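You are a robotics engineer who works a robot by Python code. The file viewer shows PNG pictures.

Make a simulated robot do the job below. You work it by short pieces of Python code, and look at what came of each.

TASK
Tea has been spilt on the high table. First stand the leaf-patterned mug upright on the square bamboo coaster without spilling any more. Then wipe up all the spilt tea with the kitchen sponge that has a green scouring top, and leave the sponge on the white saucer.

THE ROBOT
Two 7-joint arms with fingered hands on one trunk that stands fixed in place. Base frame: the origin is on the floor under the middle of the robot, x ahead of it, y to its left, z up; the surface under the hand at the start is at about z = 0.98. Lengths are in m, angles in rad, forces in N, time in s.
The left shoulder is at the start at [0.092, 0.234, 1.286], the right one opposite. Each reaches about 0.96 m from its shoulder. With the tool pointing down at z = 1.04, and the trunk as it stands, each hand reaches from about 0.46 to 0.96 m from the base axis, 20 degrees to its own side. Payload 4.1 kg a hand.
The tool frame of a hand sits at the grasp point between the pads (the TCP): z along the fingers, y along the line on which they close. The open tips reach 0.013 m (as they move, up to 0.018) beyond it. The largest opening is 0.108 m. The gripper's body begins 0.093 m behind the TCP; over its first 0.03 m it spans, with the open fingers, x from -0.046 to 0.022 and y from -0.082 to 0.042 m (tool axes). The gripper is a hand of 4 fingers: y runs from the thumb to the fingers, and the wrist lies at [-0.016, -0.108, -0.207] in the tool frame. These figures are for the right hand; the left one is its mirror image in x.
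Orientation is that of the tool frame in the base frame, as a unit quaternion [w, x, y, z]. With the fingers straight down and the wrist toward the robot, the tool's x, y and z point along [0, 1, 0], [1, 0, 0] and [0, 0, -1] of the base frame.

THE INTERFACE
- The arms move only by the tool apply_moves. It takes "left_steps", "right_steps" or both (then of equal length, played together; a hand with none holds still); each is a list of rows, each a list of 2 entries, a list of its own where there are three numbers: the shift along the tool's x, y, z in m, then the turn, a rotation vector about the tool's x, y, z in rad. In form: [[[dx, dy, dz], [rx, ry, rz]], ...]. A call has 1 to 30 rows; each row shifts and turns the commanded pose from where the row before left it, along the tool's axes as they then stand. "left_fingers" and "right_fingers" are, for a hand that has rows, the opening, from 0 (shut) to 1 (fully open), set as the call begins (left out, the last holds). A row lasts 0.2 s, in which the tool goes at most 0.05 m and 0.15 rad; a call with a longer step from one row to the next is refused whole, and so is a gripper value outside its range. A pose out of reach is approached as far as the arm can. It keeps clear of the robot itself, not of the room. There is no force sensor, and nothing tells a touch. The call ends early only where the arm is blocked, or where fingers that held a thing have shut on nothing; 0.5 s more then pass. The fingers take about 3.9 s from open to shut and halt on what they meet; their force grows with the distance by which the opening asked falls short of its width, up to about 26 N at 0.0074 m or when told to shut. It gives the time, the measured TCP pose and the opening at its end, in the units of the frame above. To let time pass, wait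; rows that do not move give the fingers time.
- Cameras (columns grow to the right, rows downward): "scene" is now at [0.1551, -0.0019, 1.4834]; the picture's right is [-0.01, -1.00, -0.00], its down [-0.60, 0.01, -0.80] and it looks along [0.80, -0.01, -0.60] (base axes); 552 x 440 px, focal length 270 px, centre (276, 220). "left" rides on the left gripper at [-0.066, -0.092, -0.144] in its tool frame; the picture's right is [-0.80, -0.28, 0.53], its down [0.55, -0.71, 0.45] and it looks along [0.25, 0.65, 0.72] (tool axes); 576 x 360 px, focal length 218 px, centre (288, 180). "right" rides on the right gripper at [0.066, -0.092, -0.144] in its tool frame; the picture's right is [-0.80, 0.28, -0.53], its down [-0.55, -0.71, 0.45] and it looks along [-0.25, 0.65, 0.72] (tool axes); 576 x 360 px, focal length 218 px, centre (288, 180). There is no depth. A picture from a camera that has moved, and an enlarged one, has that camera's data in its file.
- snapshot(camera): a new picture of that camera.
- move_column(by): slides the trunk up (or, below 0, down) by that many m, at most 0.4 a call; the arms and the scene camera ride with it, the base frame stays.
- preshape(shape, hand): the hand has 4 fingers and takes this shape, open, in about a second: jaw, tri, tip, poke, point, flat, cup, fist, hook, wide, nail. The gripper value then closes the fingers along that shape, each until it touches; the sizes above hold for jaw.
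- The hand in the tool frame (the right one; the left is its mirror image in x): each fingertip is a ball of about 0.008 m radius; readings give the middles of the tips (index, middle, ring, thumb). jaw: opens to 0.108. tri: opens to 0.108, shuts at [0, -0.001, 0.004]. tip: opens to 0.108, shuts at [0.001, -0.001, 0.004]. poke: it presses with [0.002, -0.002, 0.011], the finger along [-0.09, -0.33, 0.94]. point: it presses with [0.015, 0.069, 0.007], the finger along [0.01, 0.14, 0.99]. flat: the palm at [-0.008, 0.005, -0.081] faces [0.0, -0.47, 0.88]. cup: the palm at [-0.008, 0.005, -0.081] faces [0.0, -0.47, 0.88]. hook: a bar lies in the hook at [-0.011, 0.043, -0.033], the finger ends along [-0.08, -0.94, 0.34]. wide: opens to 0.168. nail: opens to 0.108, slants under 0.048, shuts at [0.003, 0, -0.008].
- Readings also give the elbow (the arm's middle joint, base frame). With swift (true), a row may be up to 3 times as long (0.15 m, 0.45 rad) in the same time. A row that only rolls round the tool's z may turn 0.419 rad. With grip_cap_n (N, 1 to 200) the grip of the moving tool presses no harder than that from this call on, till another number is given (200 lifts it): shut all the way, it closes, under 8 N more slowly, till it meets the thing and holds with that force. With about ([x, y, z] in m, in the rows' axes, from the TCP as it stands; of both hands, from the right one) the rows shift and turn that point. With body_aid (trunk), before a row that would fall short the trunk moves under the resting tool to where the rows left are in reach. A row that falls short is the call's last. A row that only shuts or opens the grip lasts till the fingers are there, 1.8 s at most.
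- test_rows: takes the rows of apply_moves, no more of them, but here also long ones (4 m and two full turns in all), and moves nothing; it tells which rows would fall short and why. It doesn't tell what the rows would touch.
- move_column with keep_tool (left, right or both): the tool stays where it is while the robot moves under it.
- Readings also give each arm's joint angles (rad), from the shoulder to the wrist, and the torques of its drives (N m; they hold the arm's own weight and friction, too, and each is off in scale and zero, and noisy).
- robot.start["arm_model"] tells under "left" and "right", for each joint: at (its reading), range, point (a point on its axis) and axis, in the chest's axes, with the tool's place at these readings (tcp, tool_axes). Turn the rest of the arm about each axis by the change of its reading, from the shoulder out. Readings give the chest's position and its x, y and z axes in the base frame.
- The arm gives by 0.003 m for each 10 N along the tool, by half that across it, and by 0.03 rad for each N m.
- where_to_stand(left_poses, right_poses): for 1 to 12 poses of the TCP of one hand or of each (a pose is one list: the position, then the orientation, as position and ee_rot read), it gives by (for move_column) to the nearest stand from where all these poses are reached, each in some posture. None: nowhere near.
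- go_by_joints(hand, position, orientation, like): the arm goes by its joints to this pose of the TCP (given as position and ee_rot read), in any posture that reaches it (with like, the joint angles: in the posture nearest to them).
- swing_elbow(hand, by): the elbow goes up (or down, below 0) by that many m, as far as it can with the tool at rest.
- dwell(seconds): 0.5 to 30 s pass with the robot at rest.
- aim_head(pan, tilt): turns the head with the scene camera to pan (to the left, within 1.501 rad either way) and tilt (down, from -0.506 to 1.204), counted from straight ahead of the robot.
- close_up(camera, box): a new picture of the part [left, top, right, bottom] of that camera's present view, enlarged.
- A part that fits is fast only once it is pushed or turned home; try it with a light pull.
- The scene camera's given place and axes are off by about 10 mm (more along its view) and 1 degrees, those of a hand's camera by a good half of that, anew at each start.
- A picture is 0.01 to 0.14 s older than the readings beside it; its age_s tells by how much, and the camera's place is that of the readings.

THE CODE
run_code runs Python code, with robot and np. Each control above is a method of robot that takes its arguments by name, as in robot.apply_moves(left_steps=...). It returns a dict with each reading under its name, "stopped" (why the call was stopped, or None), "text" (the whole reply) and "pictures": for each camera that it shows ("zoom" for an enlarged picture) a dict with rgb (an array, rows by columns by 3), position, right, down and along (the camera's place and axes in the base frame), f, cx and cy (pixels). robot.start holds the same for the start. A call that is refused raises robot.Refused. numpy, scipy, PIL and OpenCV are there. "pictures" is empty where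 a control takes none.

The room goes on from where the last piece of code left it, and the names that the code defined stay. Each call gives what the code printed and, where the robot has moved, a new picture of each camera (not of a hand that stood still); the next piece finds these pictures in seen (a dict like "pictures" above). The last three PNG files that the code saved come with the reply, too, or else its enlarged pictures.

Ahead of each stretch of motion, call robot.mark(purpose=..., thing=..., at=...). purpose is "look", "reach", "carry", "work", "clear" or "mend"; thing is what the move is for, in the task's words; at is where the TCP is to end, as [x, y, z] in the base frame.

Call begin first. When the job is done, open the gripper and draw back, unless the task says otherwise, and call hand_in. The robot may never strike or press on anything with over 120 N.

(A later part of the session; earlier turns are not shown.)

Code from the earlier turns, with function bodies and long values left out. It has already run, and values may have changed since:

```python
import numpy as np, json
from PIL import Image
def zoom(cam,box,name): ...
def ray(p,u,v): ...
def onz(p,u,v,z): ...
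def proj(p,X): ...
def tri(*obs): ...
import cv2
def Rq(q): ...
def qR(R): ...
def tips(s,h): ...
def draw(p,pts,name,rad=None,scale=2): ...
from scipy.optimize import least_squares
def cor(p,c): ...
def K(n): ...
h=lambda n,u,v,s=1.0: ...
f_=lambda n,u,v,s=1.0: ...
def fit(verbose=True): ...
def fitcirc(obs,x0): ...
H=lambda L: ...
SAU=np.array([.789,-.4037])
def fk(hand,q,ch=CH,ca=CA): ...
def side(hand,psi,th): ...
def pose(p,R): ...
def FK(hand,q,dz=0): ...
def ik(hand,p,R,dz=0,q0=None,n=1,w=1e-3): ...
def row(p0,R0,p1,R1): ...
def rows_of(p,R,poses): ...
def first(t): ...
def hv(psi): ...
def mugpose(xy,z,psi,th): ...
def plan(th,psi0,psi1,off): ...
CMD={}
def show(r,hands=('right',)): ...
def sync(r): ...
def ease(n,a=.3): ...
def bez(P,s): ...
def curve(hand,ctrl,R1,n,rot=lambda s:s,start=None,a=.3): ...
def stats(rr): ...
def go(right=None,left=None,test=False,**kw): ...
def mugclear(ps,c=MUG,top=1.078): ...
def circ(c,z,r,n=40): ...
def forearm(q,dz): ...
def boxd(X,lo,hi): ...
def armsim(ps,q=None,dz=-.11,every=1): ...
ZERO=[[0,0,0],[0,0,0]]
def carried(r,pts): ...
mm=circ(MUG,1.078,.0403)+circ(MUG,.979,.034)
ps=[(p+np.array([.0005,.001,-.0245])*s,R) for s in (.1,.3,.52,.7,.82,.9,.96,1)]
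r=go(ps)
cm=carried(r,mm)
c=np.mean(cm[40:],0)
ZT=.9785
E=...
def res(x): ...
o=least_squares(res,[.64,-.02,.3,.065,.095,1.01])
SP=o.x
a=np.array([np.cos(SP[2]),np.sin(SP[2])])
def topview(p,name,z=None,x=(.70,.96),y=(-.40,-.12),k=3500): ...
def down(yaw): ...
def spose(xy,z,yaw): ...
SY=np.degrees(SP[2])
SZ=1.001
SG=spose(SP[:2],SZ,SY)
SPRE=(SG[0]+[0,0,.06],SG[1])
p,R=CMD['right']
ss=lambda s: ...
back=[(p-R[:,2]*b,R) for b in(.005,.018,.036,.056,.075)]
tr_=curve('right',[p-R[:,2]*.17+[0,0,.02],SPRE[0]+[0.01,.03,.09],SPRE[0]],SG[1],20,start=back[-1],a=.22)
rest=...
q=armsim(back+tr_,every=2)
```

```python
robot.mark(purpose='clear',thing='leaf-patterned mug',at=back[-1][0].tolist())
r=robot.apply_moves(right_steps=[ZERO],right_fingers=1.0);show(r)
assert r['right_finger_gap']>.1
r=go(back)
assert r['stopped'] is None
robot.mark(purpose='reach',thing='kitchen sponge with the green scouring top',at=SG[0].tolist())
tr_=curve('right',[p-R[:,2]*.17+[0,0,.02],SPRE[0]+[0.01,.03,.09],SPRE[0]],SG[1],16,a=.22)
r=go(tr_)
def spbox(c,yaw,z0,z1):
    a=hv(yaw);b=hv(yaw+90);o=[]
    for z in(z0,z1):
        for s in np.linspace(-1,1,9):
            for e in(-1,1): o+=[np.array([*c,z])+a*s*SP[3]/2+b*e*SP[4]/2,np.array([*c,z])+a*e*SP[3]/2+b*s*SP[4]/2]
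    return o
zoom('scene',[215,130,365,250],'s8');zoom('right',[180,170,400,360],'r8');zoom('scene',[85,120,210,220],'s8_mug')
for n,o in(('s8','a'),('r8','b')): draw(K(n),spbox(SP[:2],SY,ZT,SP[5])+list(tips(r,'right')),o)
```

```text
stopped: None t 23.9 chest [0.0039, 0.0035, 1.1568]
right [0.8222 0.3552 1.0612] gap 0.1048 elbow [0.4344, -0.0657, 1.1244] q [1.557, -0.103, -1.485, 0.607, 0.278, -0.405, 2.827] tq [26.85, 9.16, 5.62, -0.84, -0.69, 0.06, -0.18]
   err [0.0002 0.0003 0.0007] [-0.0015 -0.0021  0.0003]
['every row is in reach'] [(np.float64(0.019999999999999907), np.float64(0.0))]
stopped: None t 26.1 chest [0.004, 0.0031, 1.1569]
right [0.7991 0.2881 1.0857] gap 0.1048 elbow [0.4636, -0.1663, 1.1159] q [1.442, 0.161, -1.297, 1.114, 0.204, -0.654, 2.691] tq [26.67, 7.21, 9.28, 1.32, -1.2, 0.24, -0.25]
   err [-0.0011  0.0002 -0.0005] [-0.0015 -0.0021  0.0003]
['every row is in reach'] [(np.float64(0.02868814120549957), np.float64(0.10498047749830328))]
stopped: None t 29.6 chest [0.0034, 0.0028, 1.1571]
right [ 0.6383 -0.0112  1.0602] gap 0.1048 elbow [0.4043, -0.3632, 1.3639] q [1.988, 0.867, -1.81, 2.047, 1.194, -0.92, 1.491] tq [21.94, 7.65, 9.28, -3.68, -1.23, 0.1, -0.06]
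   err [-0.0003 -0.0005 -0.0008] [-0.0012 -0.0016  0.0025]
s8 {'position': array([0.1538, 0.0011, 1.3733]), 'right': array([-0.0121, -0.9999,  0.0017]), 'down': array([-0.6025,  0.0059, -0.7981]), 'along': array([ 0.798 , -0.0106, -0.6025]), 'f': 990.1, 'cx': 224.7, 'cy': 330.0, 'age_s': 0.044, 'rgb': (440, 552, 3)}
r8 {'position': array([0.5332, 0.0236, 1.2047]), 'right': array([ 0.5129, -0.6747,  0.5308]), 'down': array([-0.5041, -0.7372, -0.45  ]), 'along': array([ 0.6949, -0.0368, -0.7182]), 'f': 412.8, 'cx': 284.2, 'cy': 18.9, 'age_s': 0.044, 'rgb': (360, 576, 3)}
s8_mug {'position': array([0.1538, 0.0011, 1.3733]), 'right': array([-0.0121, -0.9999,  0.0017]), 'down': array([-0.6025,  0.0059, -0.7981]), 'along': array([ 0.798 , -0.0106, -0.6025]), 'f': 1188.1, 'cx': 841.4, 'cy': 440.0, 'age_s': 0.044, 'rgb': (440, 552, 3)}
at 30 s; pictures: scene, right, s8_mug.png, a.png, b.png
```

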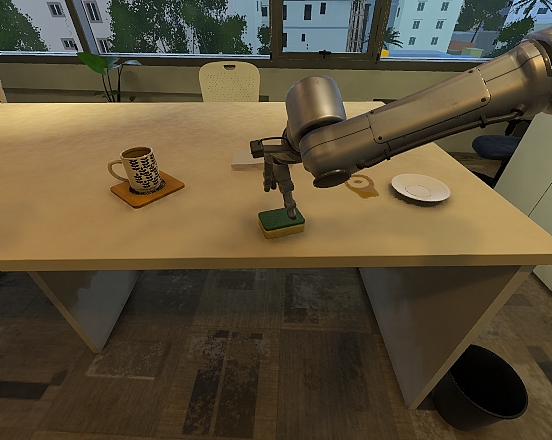

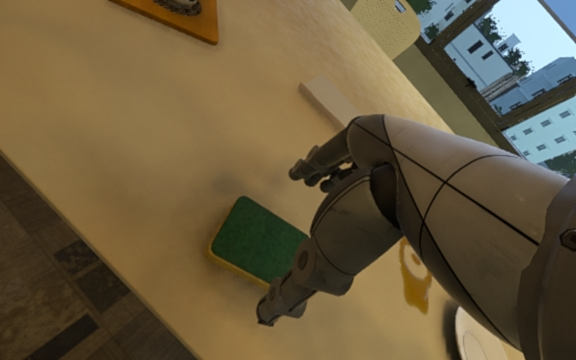

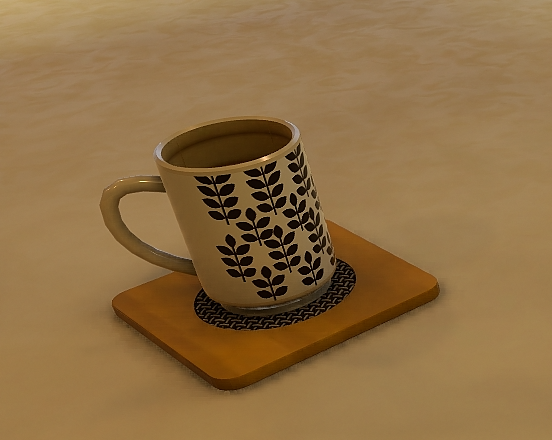

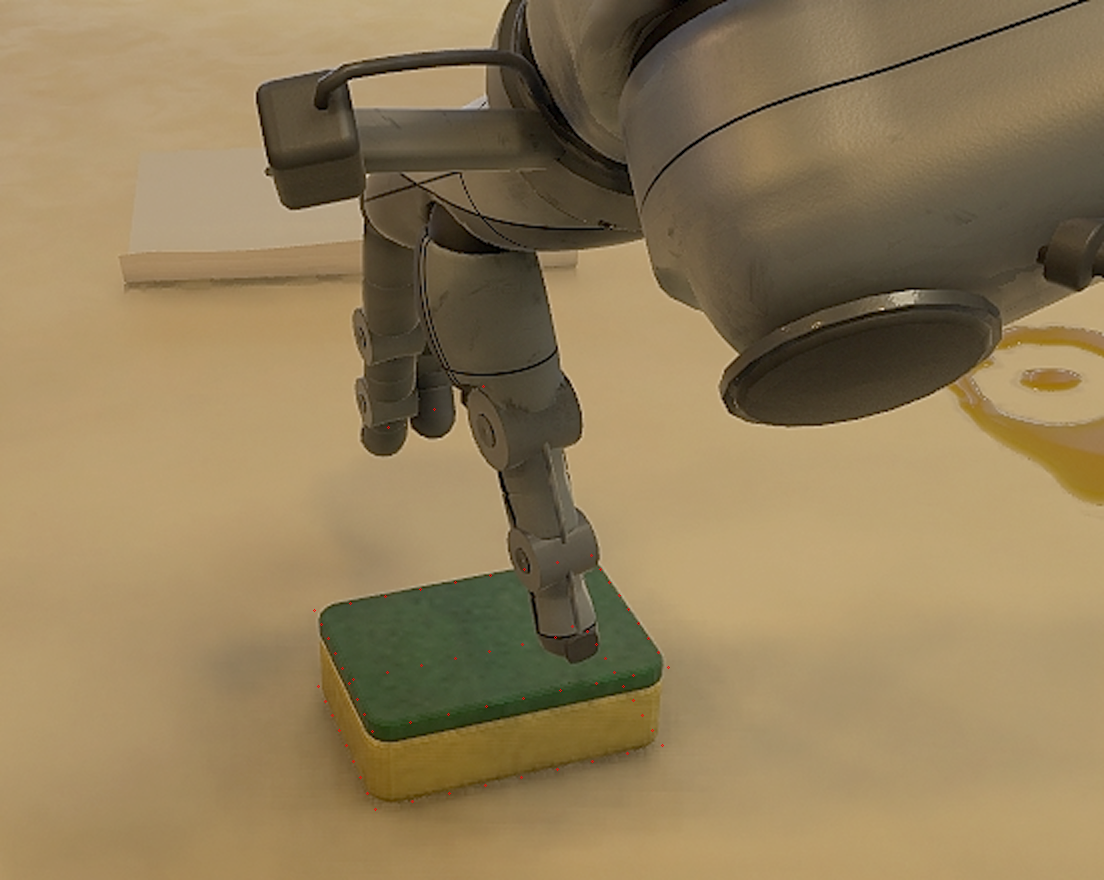

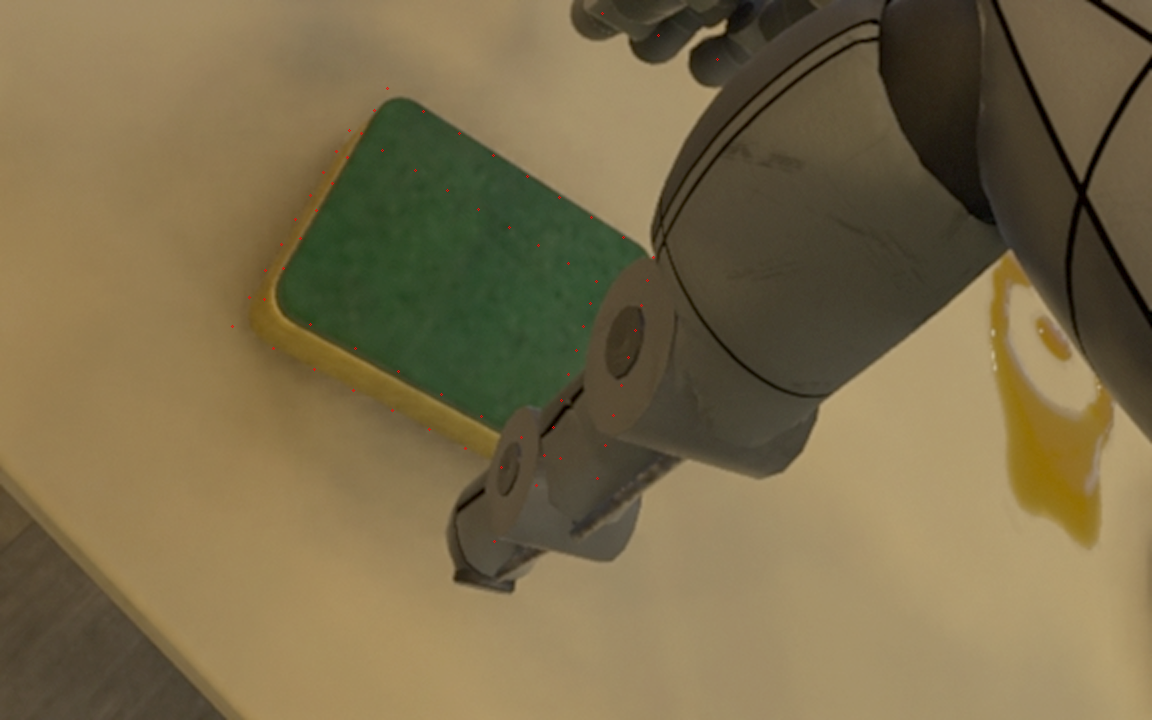

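```python
SG=spose(SP[:2],1.0015,SY)
r=go(curve('right',[SG[0]],SG[1],6),right_fingers=0.78)
print(tips(r,'right'))
r=robot.apply_moves(right_steps=[ZERO],right_fingers=0.0,grip_cap_n=12);show(r);print(r['right_fingertips'],tips(r,'right'))
GR=r;SB=spbox(SP[:2],SY,ZT,SP[5])
zoom('scene',[225,160,335,248],'s9');zoom('right',[180,130,400,340],'r9')
for n,o in(('s9','a'),('r9','b')): draw(K(n),SB,o)
```

```text
['every row is in reach'] [(np.float64(0.013376395880222436), np.float64(1.8719473982425486e-17))]
stopped: None t 31.1 chest [0.0038, 0.0018, 1.1583]
right [ 0.6387 -0.0099  0.9987] gap 0.0834 elbow [0.4239, -0.3644, 1.3279] q [1.88, 0.829, -1.848, 2.054, 1.019, -0.908, 1.592] tq [22.55, 7.76, 9.49, -2.54, -1.31, -0.08, -0.01]
   err [ 0.0001  0.0008 -0.0028] [0.0012 0.0016 0.0025]
[[ 0.6832  0.0134  0.9942]
 [ 0.6893 -0.0045  0.9943]
 [ 0.6955 -0.0204  0.9981]
 [ 0.593  -0.0309  0.9956]]
stopped: None t 35.8 chest [0.0035, 0.0019, 1.1584]
right [ 0.6386 -0.01    1.0002] gap 0.0144 elbow [0.42, -0.3609, 1.3263] q [1.881, 0.831, -1.847, 2.053, 1.023, -0.908, 1.59] tq [21.58, 6.94, 8.85, -2.48, -1.14, -0.01, -0.04]
   err [-0.      0.0007 -0.0013] [0.0012 0.0016 0.0025]
[[0.0095, -0.0027, 0.0026], [-0.0076, 0.0002, 0.005], [-0.0278, 0.0041, 0.0009], [-0.0039, -0.0396, 0.0035]] [[ 0.6331 -0.0018  0.9976]
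 [ 0.6411 -0.0172  0.9952]
 [ 0.651  -0.0352  0.9993]
 [ 0.6021 -0.0258  0.9967]]
s9 {'position': array([0.1537, 0.0009, 1.374 ]), 'right': array([-0.012 , -0.9999,  0.0016]), 'down': array([-0.6024,  0.006 , -0.7982]), 'along': array([ 0.7981, -0.0106, -0.6024]), 'f': 1350.1, 'cx': 256.0, 'cy': 300.0, 'age_s': 0.018, 'rgb': (440, 552, 3)}
r9 {'position': array([0.5321, 0.0243, 1.1445]), 'right': array([ 0.5136, -0.6741,  0.5308]), 'down': array([-0.5044, -0.7377, -0.4488]), 'along': array([ 0.6941, -0.0373, -0.7189]), 'f': 373.5, 'cx': 284.6, 'cy': 85.7, 'age_s': 0.051, 'rgb': (360, 576, 3)}
at 36 s; pictures: scene, right, r9.png, a.png, b.png
```

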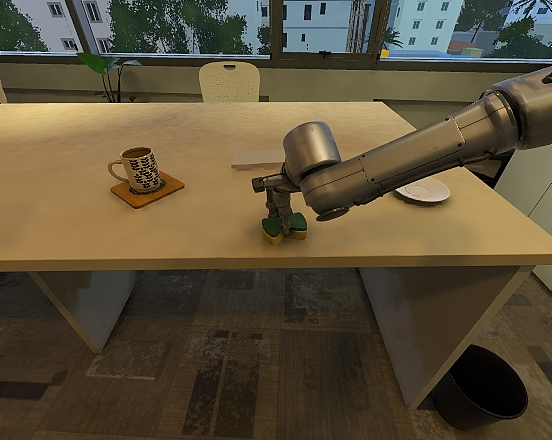

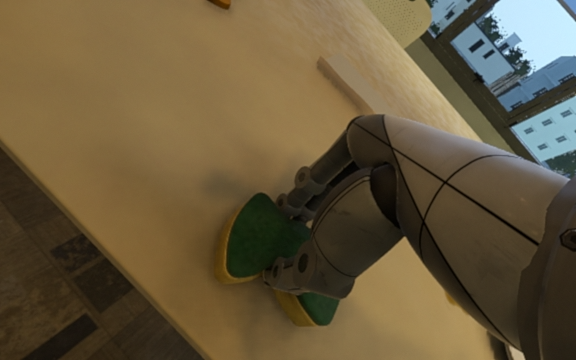

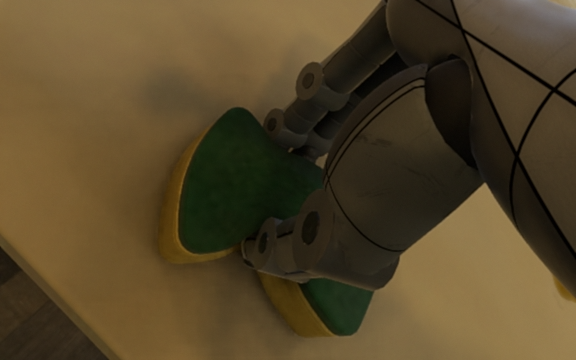

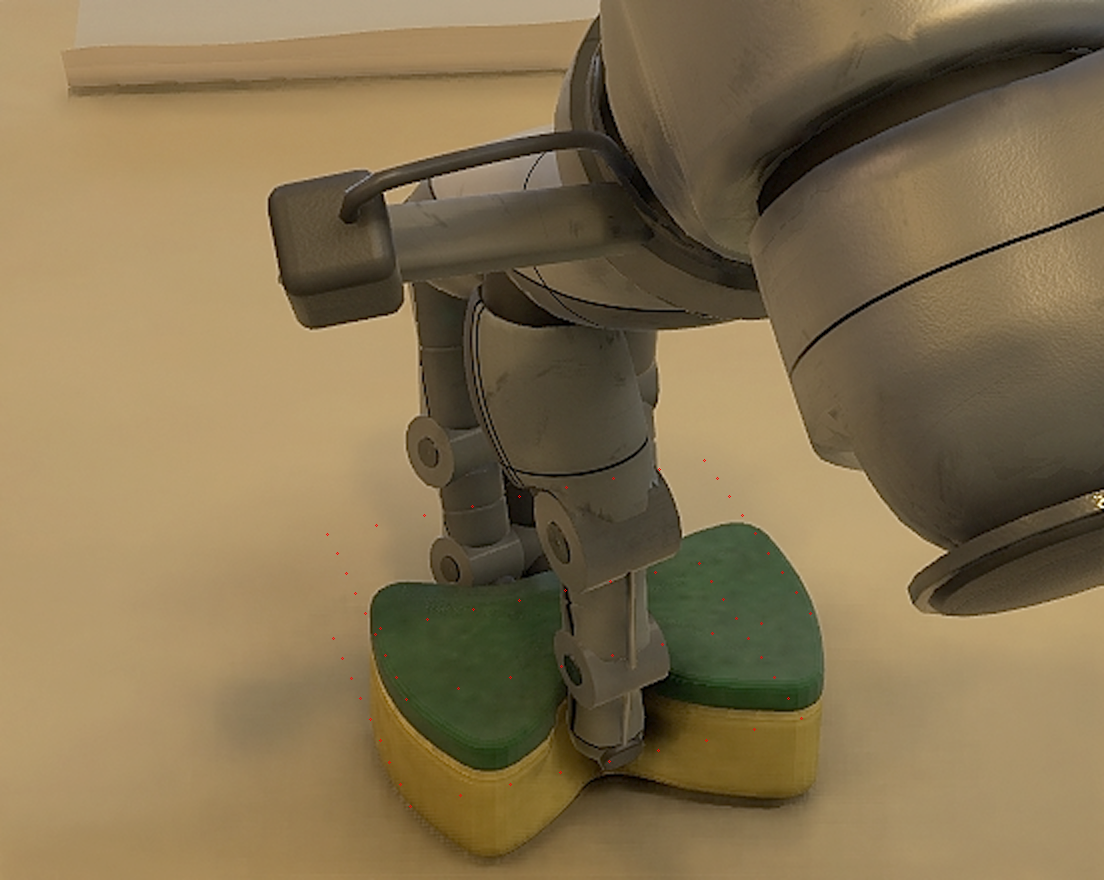

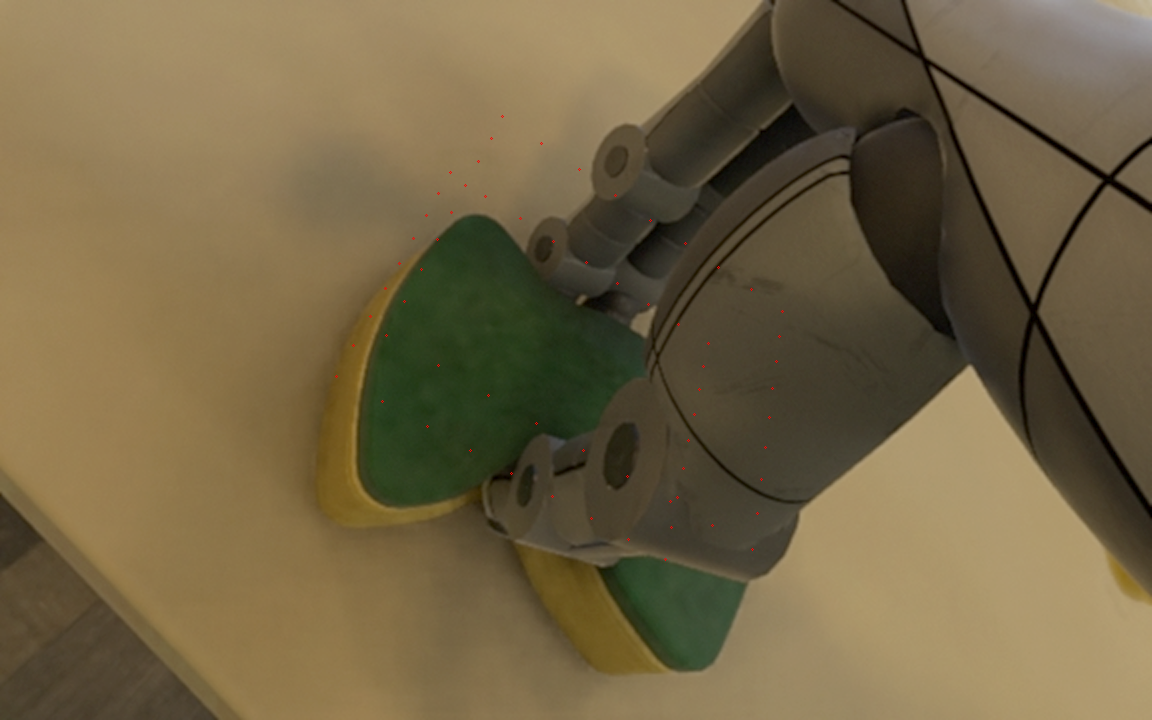

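```python
robot.mark(purpose='mend',thing='kitchen sponge with the green scouring top',at=SG[0].tolist())
r=robot.apply_moves(right_steps=[ZERO],right_fingers=0.43);show(r);print(r['right_fingertips'],tips(r,'right'))
zoom('scene',[225,160,335,248],'s9');zoom('right',[180,130,400,340],'r9')
for n,o in(('s9','a'),('r9','b')): draw(K(n),SB,o)
```

```text
stopped: None t 37.1 chest [0.0037, 0.0019, 1.1583]
right [ 0.639  -0.0095  1.0003] gap 0.0511 elbow [0.4239, -0.3604, 1.3304] q [1.88, 0.831, -1.847, 2.054, 1.019, -0.908, 1.592] tq [22.04, 8.28, 9.35, -2.34, -1.27, -0.01, -0.05]
   err [ 0.0004  0.0012 -0.0012] [ 0.0016 -0.0012  0.0025]
[[0.0079, 0.0363, 0.0032], [-0.0105, 0.0365, 0.0042], [-0.0273, 0.0347, -0.0001], [-0.002, -0.0286, 0.0032]] [[ 0.6711  0.0091  0.9972]
 [ 0.677  -0.0083  0.9961]
 [ 0.6804 -0.0249  1.0004]
 [ 0.6124 -0.0202  0.9971]]
s9 {'position': array([0.1539, 0.001 , 1.374 ]), 'right': array([-0.012 , -0.9999,  0.0016]), 'down': array([-0.6025,  0.006 , -0.7981]), 'along': array([ 0.798 , -0.0105, -0.6026]), 'f': 1350.1, 'cx': 256.0, 'cy': 300.0, 'age_s': 0.024, 'rgb': (440, 552, 3)}
r9 {'position': array([0.5321, 0.0257, 1.1445]), 'right': array([ 0.5133, -0.6743,  0.5309]), 'down': array([-0.5063, -0.7374, -0.4471]), 'along': array([ 0.693 , -0.0393, -0.7199]), 'f': 373.5, 'cx': 284.6, 'cy': 85.7, 'age_s': 0.024, 'rgb': (360, 576, 3)}
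at 37 s; pictures: scene, right, r9.png, a.png, b.png
```

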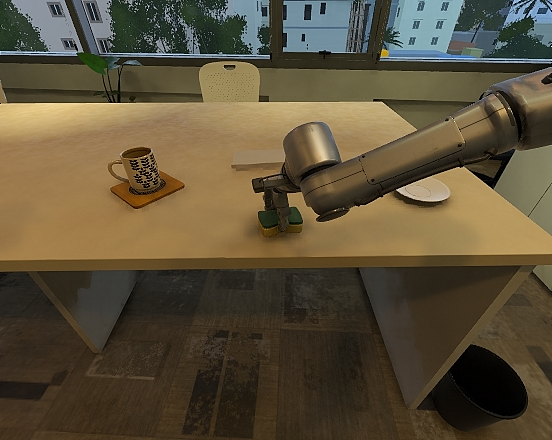

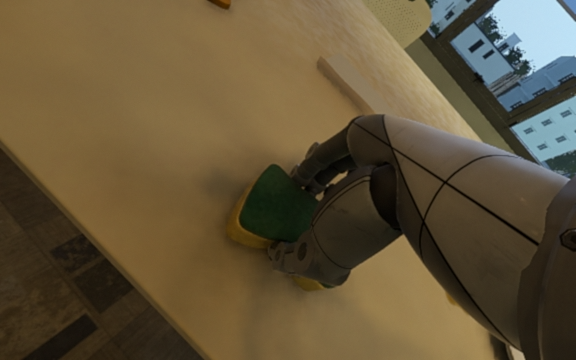

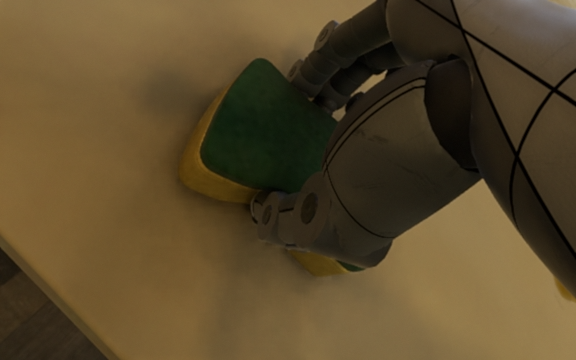

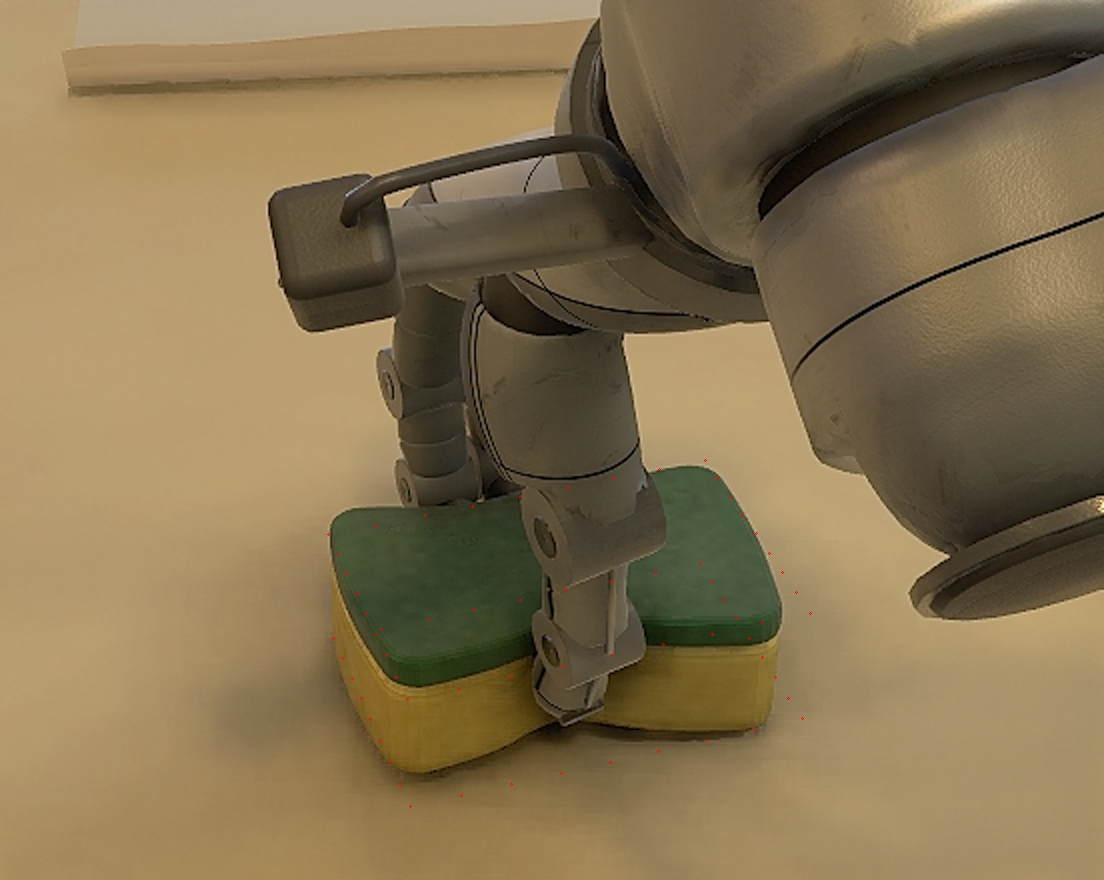

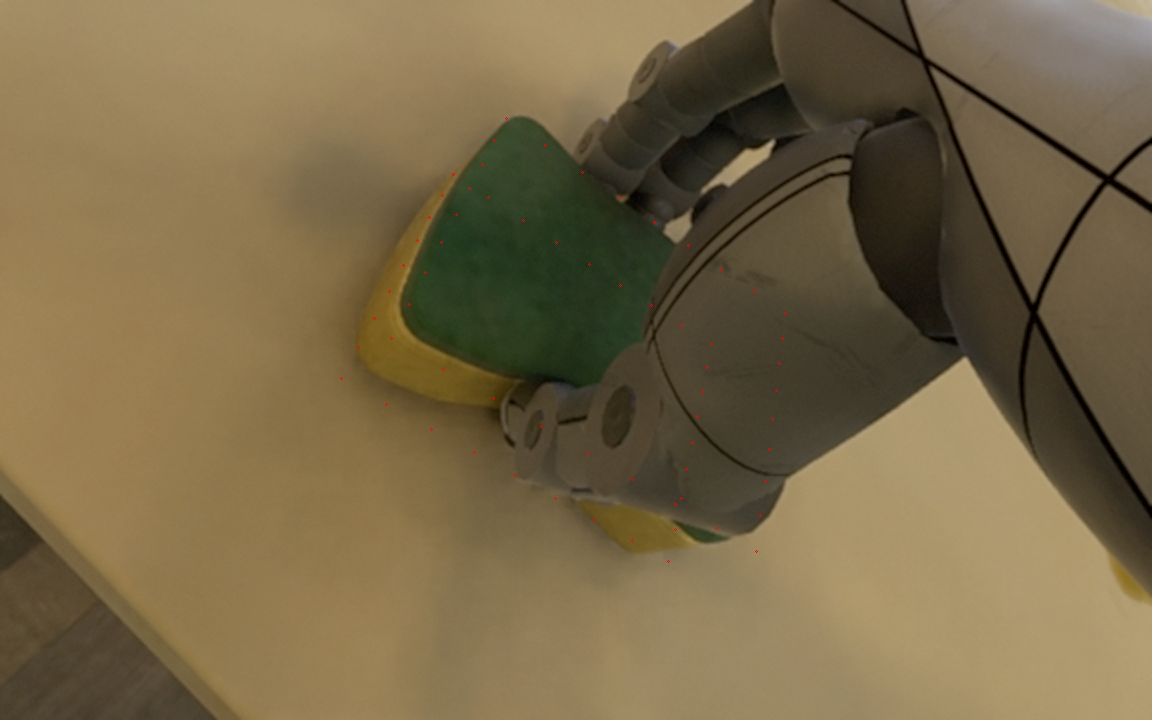

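```python
GR=r
def spose2(xy,z,yaw=0):
    R=down(yaw);return (np.array([*xy,z])+0.007*R[:,0]-0.004*R[:,1],R)
W0=spose2([.895,-.253],1.018)
robot.mark(purpose='carry',thing='kitchen sponge with the green scouring top',at=W0[0].tolist())
p=CMD['right'][0]
r=go(curve('right',[p+[0,0,.08],W0[0]+[-.02,.02,.05],W0[0]],W0[1],16,rot=lambda s:ss((s-.08)/.85)));print(r['right_fingertips'])
zoom('scene',[310,125,420,213],'s10');zoom('right',[180,130,400,340],'r10');zoom('left',[440,0,576,85],'l10')
for n,o in(('s10','a'),('r10','b')): draw(K(n),carried(r,SB),o)
```

```text
['every row is in reach'] [(np.float64(0.03197307139441019), np.float64(0.04581957688891303))]
stopped: None t 41.5 chest [0.0056, 0.0008, 1.1565]
right [ 0.8928 -0.246   1.019 ] gap 0.0466 elbow [0.4467, -0.3493, 1.2622] q [1.716, 0.747, -1.808, 1.023, 1.611, -0.798, 0.724] tq [30.05, 8.88, 7.04, -3.87, -1.3, 0.66, -0.04]
   err [0.0018 0.     0.001 ] [ 0.0014 -0.0014  0.0028]
[[0.0084, 0.0338, 0.0048], [-0.0096, 0.0332, 0.0041], [-0.0284, 0.0303, 0.0011], [-0.0029, -0.0309, 0.0032]]
s10 {'position': array([0.1547, 0.0004, 1.3725]), 'right': array([-0.012 , -0.9999,  0.0012]), 'down': array([-0.603 ,  0.0063, -0.7977]), 'along': array([ 0.7977, -0.0103, -0.603 ]), 'f': 1350.1, 'cx': -169.0, 'cy': 475.0, 'age_s': 0.023, 'rgb': (440, 552, 3)}
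r10 {'position': array([ 0.7997, -0.18  ,  1.1614]), 'right': array([ 0.2869, -0.7974,  0.5309]), 'down': array([-0.7021, -0.5521, -0.4497]), 'along': array([ 0.6517, -0.2437, -0.7183]), 'f': 373.5, 'cx': 284.6, 'cy': 85.7, 'age_s': 0.023, 'rgb': (360, 576, 3)}
l10 {'position': array([0.4576, 0.407 , 1.3454]), 'right': array([ 0.0038, -0.8475, -0.5308]), 'down': array([-0.8523,  0.2748, -0.4449]), 'along': array([ 0.5229,  0.4541, -0.7214]), 'f': 922.8, 'cx': -643.8, 'cy': 762.4, 'age_s': 0.026, 'rgb': (360, 576, 3)}
at 42 s; pictures: scene, right, l10.png, a.png, b.png
```

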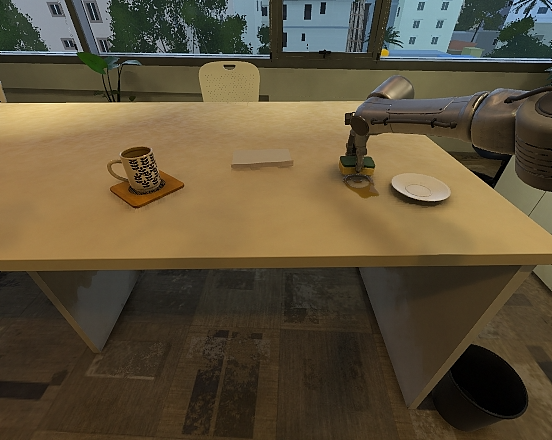

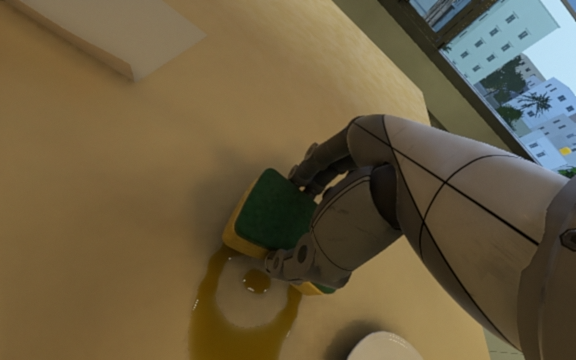

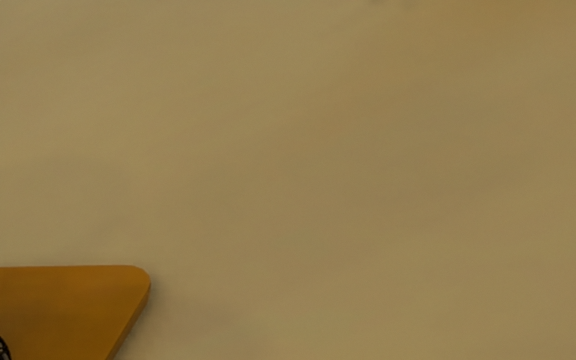

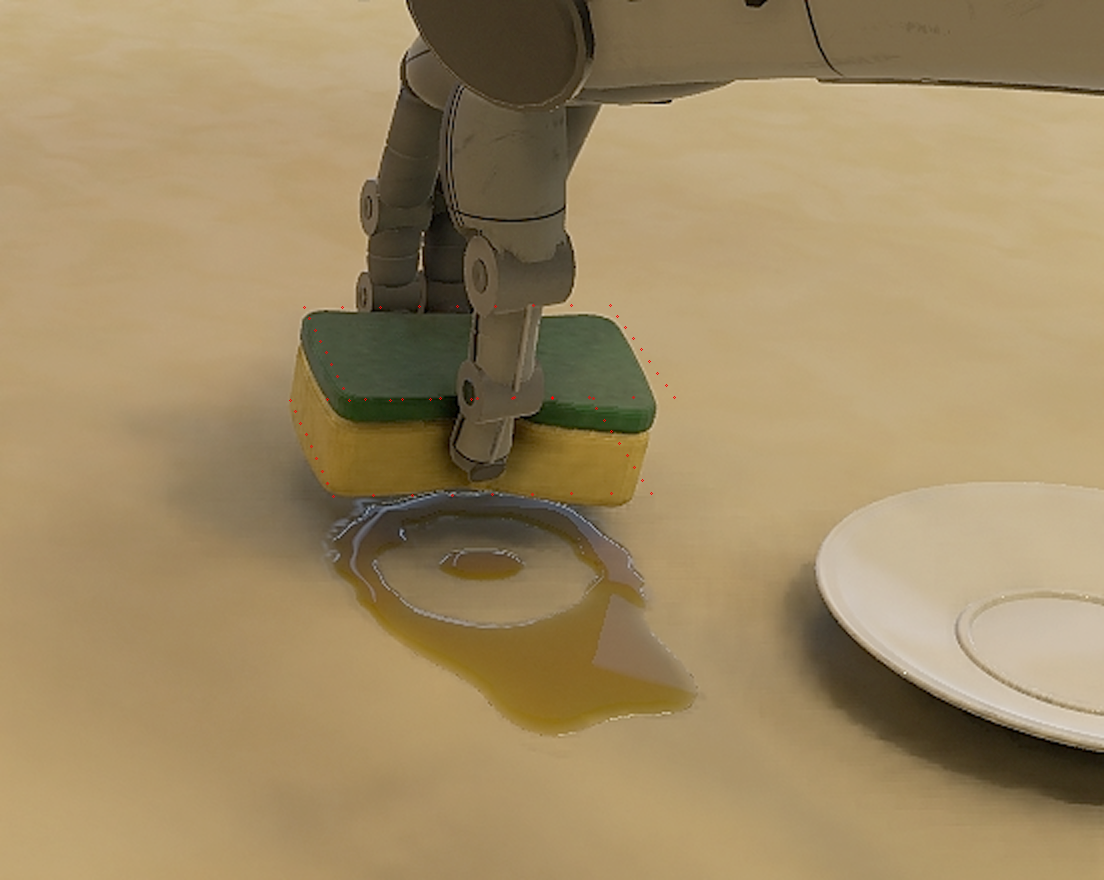

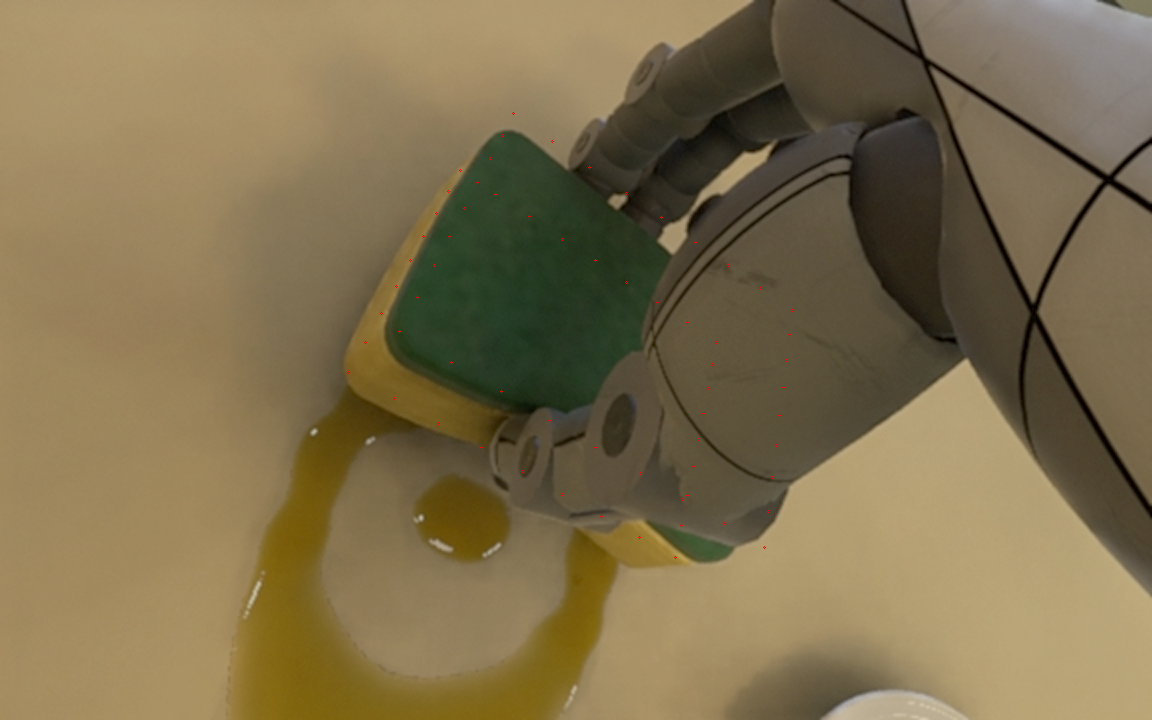

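```python
WZ=.9962
ps=[spose2([.895,-.2545],z) for z in(1.012,1.003,.998,WZ)]+[spose2([.895-.145*s,-.2545-.004*s],WZ) for s in ease(26,.1)]
robot.mark(purpose='work',thing='spilt tea',at=ps[-1][0].tolist())
r=go(ps);print(r['right_fingertips'])
zoom('scene',[320,145,420,225],'s11');zoom('right',[180,100,400,340],'r11')
for n,o in(('s11','a'),('r11','b')): draw(K(n),[],o)
```

```text
['every row is in reach'] [(np.float64(0.009000000000000119), np.float64(6.842277657836021e-49))]
stopped: None t 47.7 chest [0.0046, 0.0008, 1.1561]
right [ 0.7472 -0.2511  0.997 ] gap 0.0451 elbow [0.3689, -0.4644, 1.3099] q [1.801, 1.115, -1.951, 1.806, 1.15, -0.777, 1.323] tq [21.43, 5.27, 8.42, -2.24, -0.56, -0.01, -0.14]
   err [0.0012 0.0004 0.0008] [ 0.0028 -0.0028  0.0028]
[[0.0095, 0.0341, 0.0041], [-0.0102, 0.034, 0.0048], [-0.0284, 0.0303, 0.0011], [-0.0018, -0.0294, 0.0041]]
s11 {'position': array([0.1537, 0.0001, 1.3731]), 'right': array([-0.012 , -0.9999,  0.0009]), 'down': array([-0.6024,  0.0065, -0.7982]), 'along': array([ 0.7981, -0.0102, -0.6024]), 'f': 1485.1, 'cx': -241.0, 'cy': 412.5, 'age_s': 0.047, 'rgb': (440, 552, 3)}
r11 {'position': array([ 0.6539, -0.1862,  1.1403]), 'right': array([ 0.2845, -0.7973,  0.5324]), 'down': array([-0.701 , -0.5518, -0.4518]), 'along': array([ 0.654 , -0.2447, -0.7159]), 'f': 326.8, 'cx': 285.0, 'cy': 120.0, 'age_s': 0.047, 'rgb': (360, 576, 3)}
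at 48 s; pictures: scene, right, r11.png, a.png, b.png
```

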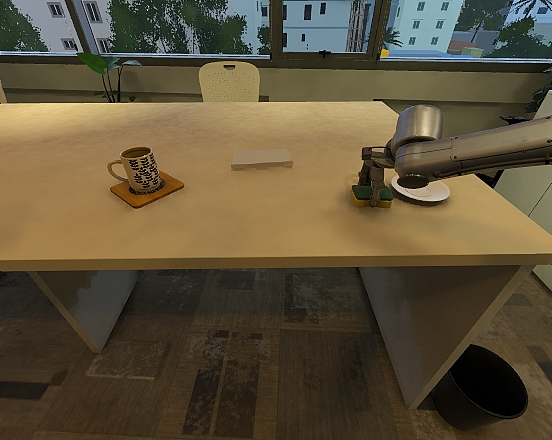

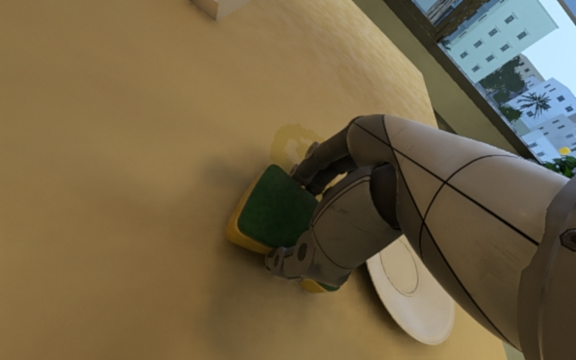

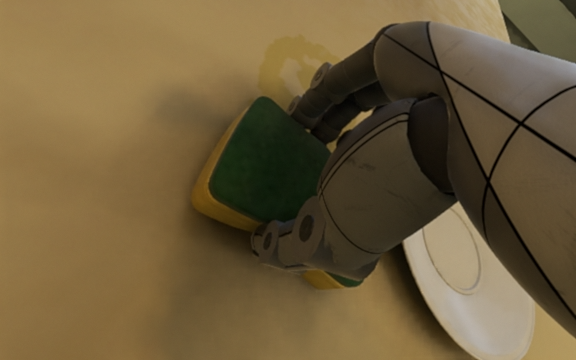

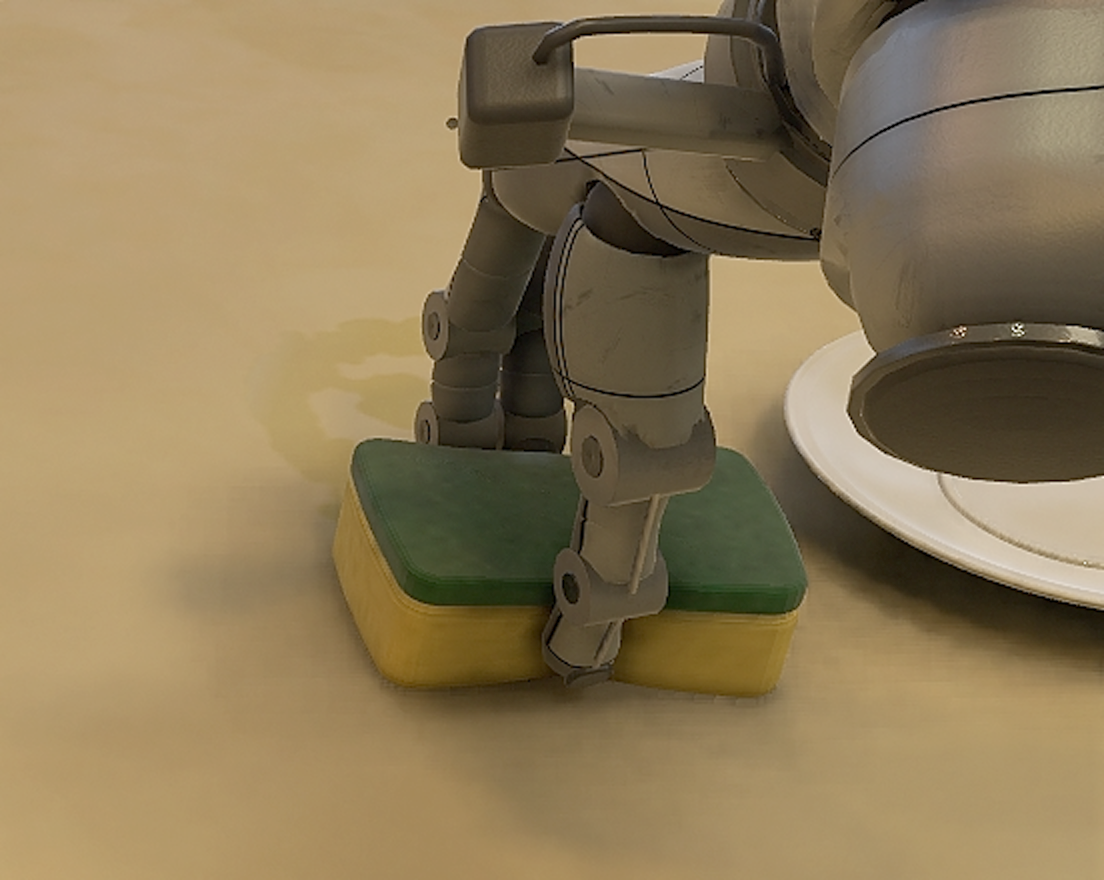

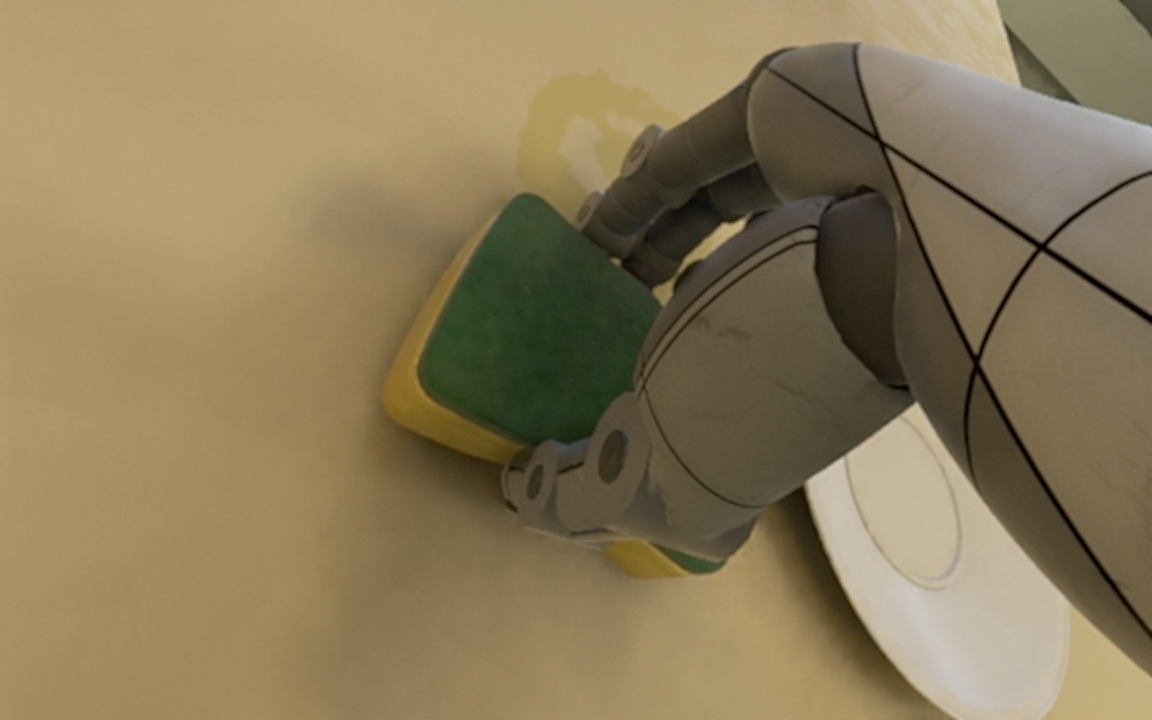

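```python
ps=[spose2([.75+.155*s,-.2585-.008*ss(s/.15)],WZ) for s in ease(24,.1)]
robot.mark(purpose='work',thing='spilt tea',at=ps[-1][0].tolist())
r=go(ps);print(r['right_fingertips'])
zoom('scene',[320,145,420,225],'s12');zoom('right',[150,160,400,360],'r12')
for n,o in(('s12','a'),('r12','b')): draw(K(n),[],o)
topview(K('s12'),'top')
```

```text
['every row is in reach'] [(np.float64(0.007896160717274319), np.float64(0.0))]
stopped: None t 52.8 chest [0.0044, 0.0007, 1.1573]
right [ 0.9021 -0.2595  0.9962] gap 0.0454 elbow [0.4521, -0.344, 1.245] q [1.67, 0.714, -1.799, 0.932, 1.644, -0.773, 0.651] tq [28.17, 8.81, 5.74, -3.22, -1.07, 0.82, -0.03]
   err [0.0011 0.     0.    ] [0.0028 0.     0.0028]
[[0.0087, 0.0339, 0.0045], [-0.0101, 0.032, 0.0051], [-0.0279, 0.0292, 0.001], [-0.0019, -0.0317, 0.0044]]
s12 {'position': array([0.154 , 0.0005, 1.3739]), 'right': array([-0.0121, -0.9999,  0.0013]), 'down': array([-0.6026,  0.0062, -0.798 ]), 'along': array([ 0.798 , -0.0104, -0.6026]), 'f': 1485.1, 'cx': -241.0, 'cy': 412.5, 'age_s': 0.033, 'rgb': (440, 552, 3)}
r12 {'position': array([ 0.8094, -0.1951,  1.1416]), 'right': array([ 0.2858, -0.7972,  0.5319]), 'down': array([-0.7019, -0.552 , -0.4502]), 'along': array([ 0.6524, -0.2448, -0.7173]), 'f': 392.2, 'cx': 311.4, 'cy': 36.0, 'age_s': 0.033, 'rgb': (360, 576, 3)}
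at 53 s; pictures: scene, right, a.png, b.png, top.png
```

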